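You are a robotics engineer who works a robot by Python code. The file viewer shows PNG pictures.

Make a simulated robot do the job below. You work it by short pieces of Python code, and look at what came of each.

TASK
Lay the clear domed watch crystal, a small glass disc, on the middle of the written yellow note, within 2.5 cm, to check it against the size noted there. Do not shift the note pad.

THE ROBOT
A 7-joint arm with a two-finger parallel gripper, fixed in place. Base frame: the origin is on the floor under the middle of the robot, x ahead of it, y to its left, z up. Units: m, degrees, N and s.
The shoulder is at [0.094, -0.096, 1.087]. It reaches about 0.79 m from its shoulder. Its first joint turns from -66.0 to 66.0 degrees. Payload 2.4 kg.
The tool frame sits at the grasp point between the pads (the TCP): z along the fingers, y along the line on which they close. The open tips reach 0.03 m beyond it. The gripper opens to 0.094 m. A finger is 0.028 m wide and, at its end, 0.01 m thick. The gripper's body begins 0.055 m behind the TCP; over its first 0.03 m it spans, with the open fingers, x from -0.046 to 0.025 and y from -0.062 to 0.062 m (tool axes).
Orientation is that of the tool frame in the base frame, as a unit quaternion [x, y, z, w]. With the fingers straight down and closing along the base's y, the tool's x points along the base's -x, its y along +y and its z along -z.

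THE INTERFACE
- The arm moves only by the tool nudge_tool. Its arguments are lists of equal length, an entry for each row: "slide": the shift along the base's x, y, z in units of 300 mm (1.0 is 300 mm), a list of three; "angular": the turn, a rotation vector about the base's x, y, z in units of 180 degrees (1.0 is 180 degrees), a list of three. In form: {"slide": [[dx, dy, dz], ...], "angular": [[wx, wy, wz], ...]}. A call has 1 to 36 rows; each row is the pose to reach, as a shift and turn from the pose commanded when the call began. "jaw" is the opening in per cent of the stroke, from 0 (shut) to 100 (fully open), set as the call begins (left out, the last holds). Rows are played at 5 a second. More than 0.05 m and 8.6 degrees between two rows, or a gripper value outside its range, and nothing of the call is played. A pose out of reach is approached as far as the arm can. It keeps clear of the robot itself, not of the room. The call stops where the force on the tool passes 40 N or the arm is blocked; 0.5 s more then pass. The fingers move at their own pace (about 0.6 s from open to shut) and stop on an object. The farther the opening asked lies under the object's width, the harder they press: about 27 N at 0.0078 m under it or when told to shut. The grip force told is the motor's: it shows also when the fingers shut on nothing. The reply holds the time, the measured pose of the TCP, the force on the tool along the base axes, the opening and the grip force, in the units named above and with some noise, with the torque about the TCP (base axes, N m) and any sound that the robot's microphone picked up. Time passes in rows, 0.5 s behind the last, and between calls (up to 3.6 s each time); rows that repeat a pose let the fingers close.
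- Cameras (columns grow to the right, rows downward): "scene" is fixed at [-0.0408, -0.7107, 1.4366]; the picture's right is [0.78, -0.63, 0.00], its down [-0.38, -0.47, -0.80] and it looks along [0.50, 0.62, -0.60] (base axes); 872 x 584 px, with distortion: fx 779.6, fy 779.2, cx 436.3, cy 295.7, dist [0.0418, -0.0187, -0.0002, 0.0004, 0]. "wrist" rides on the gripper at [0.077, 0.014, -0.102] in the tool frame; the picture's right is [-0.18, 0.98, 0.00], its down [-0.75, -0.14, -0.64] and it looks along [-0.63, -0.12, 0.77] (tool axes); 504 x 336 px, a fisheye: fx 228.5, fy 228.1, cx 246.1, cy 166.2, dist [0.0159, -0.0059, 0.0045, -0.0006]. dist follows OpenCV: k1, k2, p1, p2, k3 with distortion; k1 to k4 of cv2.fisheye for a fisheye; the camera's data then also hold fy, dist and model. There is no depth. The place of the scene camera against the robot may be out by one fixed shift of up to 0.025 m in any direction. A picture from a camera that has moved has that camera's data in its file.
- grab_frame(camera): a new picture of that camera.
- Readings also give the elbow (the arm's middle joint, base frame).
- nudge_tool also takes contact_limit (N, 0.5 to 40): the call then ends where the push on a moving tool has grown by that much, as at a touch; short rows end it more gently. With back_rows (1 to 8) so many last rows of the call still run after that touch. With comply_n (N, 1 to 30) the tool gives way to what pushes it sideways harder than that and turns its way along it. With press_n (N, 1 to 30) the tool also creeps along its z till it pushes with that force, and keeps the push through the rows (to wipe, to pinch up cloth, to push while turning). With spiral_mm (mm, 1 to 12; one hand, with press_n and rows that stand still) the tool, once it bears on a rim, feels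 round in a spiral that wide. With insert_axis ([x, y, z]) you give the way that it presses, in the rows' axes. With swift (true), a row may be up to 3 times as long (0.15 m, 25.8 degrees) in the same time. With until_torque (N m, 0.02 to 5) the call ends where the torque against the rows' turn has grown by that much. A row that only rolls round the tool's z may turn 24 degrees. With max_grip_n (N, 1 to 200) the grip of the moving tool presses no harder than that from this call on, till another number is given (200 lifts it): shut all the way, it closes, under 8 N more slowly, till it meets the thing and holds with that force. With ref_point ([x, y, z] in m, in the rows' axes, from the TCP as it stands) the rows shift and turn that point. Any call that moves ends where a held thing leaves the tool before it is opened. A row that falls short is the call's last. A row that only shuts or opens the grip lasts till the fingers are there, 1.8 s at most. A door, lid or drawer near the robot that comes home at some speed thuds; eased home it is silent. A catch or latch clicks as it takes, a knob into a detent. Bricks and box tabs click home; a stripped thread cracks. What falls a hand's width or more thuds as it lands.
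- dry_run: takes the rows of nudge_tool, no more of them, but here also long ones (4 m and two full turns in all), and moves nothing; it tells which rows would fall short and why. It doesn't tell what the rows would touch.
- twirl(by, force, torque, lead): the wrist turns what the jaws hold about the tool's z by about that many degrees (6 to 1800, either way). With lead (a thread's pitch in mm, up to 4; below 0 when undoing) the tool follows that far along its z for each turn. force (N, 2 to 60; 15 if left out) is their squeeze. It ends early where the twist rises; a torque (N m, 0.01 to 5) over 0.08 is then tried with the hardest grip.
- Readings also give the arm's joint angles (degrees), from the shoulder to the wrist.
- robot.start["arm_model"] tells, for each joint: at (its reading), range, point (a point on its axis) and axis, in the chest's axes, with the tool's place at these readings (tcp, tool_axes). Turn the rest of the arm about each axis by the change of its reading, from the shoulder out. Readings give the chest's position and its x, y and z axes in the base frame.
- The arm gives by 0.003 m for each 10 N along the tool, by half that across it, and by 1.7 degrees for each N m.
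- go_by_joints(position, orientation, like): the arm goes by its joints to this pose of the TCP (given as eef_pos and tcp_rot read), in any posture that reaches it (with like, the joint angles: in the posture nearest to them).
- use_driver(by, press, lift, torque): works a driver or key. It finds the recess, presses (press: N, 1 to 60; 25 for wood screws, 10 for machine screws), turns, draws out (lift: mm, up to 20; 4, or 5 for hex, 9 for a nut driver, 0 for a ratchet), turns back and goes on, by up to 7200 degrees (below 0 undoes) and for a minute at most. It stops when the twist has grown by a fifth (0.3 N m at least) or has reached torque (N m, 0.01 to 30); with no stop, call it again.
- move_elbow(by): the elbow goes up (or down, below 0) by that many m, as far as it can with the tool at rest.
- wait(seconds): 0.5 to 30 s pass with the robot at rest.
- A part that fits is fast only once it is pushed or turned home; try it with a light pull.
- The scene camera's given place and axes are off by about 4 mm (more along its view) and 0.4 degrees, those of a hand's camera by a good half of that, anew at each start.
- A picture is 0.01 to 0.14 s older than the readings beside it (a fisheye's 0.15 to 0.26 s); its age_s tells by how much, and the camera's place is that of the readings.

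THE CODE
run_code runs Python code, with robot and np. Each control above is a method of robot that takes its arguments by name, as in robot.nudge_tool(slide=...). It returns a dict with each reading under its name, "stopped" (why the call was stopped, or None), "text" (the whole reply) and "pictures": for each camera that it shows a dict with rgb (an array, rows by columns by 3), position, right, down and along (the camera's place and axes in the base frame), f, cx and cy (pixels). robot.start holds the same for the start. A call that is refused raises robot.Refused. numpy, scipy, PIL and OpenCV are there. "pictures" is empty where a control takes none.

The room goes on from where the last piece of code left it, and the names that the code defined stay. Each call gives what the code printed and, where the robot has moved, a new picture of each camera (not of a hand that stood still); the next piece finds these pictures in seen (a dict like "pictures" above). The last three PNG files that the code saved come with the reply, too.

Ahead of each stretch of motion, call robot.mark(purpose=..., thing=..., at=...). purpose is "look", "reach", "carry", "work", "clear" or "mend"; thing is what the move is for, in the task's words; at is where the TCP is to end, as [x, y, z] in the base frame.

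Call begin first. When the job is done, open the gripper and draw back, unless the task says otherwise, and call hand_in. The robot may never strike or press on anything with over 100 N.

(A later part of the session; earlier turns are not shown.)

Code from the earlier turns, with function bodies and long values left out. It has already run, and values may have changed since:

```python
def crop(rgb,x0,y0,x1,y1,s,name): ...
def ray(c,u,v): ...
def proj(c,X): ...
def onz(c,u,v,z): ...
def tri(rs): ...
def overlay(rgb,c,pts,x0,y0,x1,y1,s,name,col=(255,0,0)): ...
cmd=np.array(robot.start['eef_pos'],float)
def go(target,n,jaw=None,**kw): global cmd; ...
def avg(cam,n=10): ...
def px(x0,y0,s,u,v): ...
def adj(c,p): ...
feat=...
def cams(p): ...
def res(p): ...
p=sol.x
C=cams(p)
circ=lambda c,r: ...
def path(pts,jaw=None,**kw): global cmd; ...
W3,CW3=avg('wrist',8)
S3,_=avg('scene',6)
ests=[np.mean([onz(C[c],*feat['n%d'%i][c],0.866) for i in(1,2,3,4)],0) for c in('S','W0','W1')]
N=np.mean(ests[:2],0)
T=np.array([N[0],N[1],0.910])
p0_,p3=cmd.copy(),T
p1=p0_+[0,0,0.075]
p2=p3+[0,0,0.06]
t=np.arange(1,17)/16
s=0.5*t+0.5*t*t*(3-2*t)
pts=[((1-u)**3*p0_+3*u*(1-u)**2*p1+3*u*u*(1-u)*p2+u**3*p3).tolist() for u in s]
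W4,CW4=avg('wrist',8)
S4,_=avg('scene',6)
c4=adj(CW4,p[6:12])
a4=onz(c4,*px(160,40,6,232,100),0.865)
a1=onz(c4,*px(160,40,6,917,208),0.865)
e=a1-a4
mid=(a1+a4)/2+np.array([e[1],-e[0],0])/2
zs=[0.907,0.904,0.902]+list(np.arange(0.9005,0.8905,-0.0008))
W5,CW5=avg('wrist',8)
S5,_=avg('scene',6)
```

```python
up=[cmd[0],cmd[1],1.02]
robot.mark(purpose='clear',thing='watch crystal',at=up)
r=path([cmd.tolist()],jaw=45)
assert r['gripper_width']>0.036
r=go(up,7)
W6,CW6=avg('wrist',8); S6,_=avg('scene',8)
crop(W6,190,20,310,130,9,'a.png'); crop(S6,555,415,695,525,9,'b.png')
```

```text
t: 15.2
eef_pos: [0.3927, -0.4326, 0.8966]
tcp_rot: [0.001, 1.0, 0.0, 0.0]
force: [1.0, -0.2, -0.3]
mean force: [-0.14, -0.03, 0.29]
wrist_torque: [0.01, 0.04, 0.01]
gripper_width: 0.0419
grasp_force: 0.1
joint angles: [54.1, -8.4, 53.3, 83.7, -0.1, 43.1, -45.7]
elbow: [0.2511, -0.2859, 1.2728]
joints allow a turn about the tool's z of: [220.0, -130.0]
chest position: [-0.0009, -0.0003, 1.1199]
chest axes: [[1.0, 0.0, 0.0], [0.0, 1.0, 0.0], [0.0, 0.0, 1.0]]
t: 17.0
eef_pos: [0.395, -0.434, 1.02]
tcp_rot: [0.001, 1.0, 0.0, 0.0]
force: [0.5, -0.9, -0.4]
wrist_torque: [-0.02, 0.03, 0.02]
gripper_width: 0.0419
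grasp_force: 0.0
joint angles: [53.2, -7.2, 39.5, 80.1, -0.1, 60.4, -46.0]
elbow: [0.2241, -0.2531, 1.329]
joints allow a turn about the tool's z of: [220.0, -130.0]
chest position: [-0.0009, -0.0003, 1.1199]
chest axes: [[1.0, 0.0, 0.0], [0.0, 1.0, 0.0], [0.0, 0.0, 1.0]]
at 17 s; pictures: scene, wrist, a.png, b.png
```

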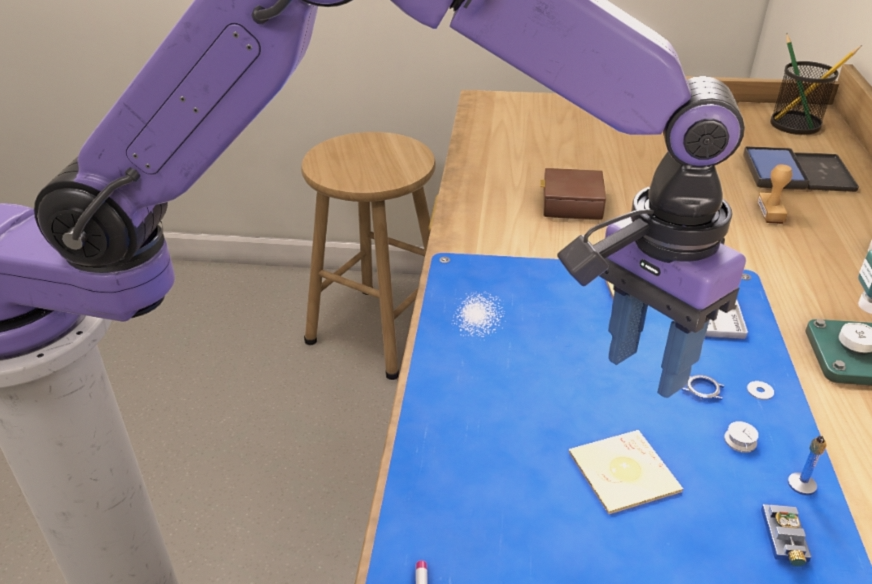

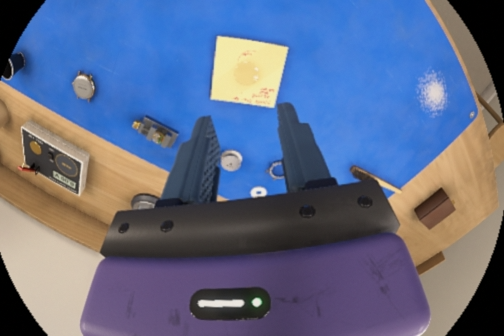

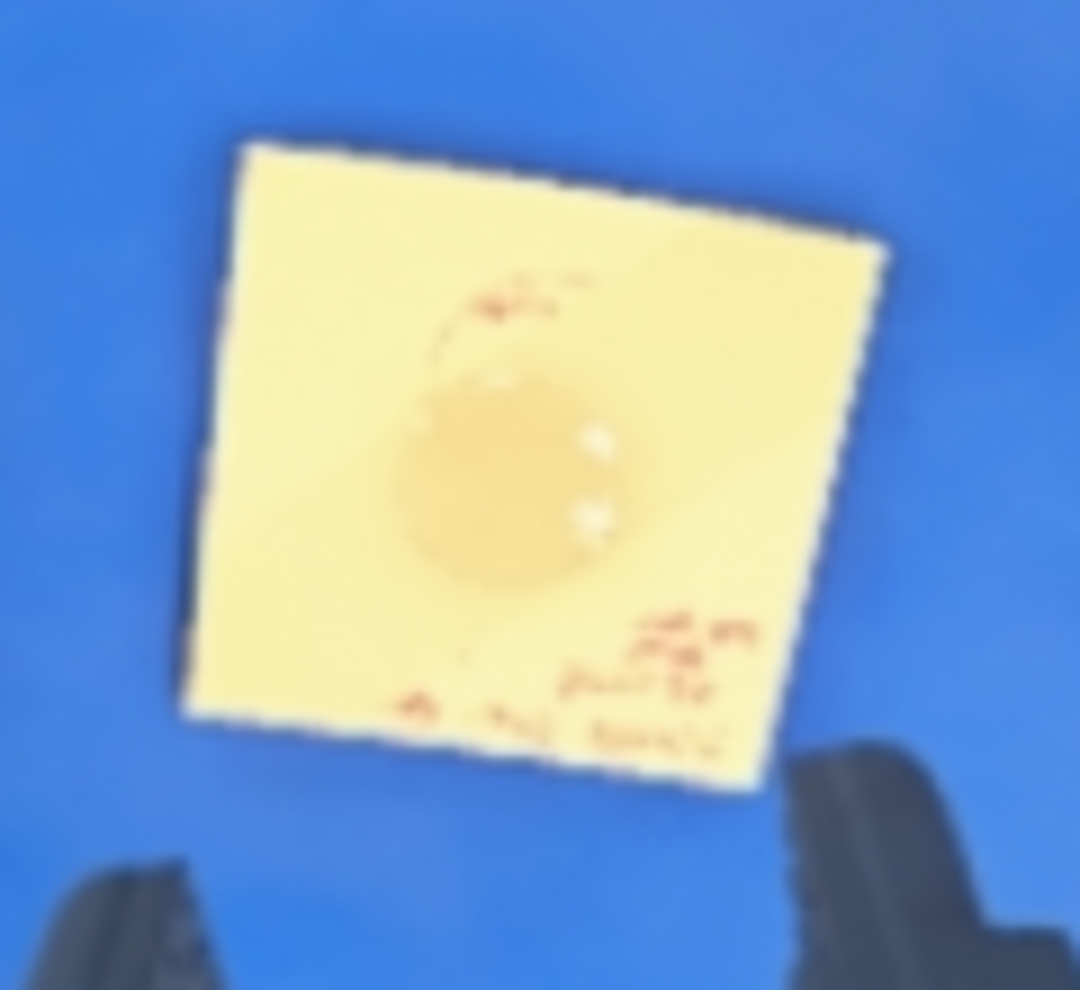

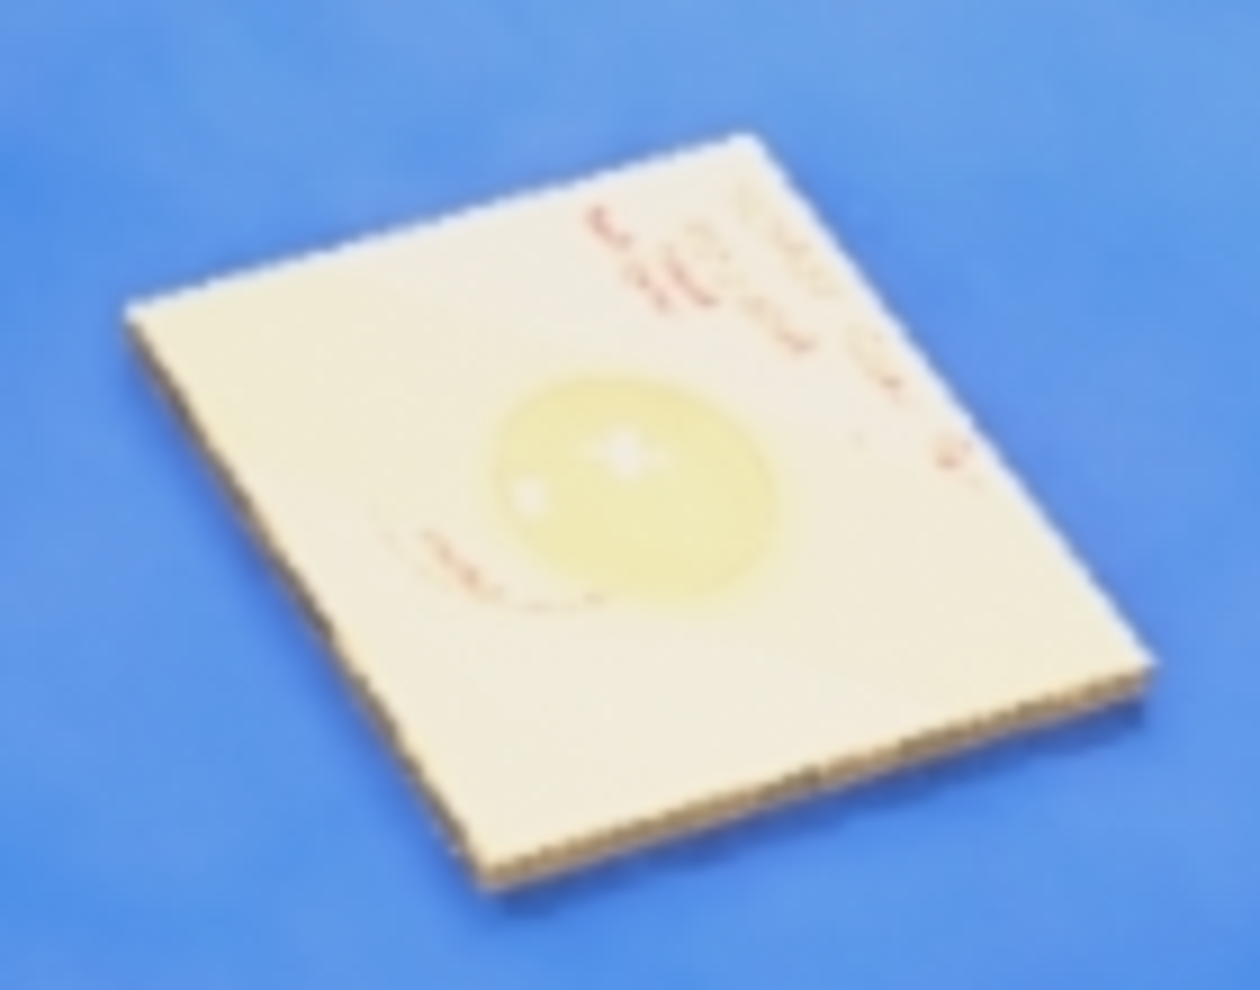

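Request:
hand_in()

```text
Handed in.
```

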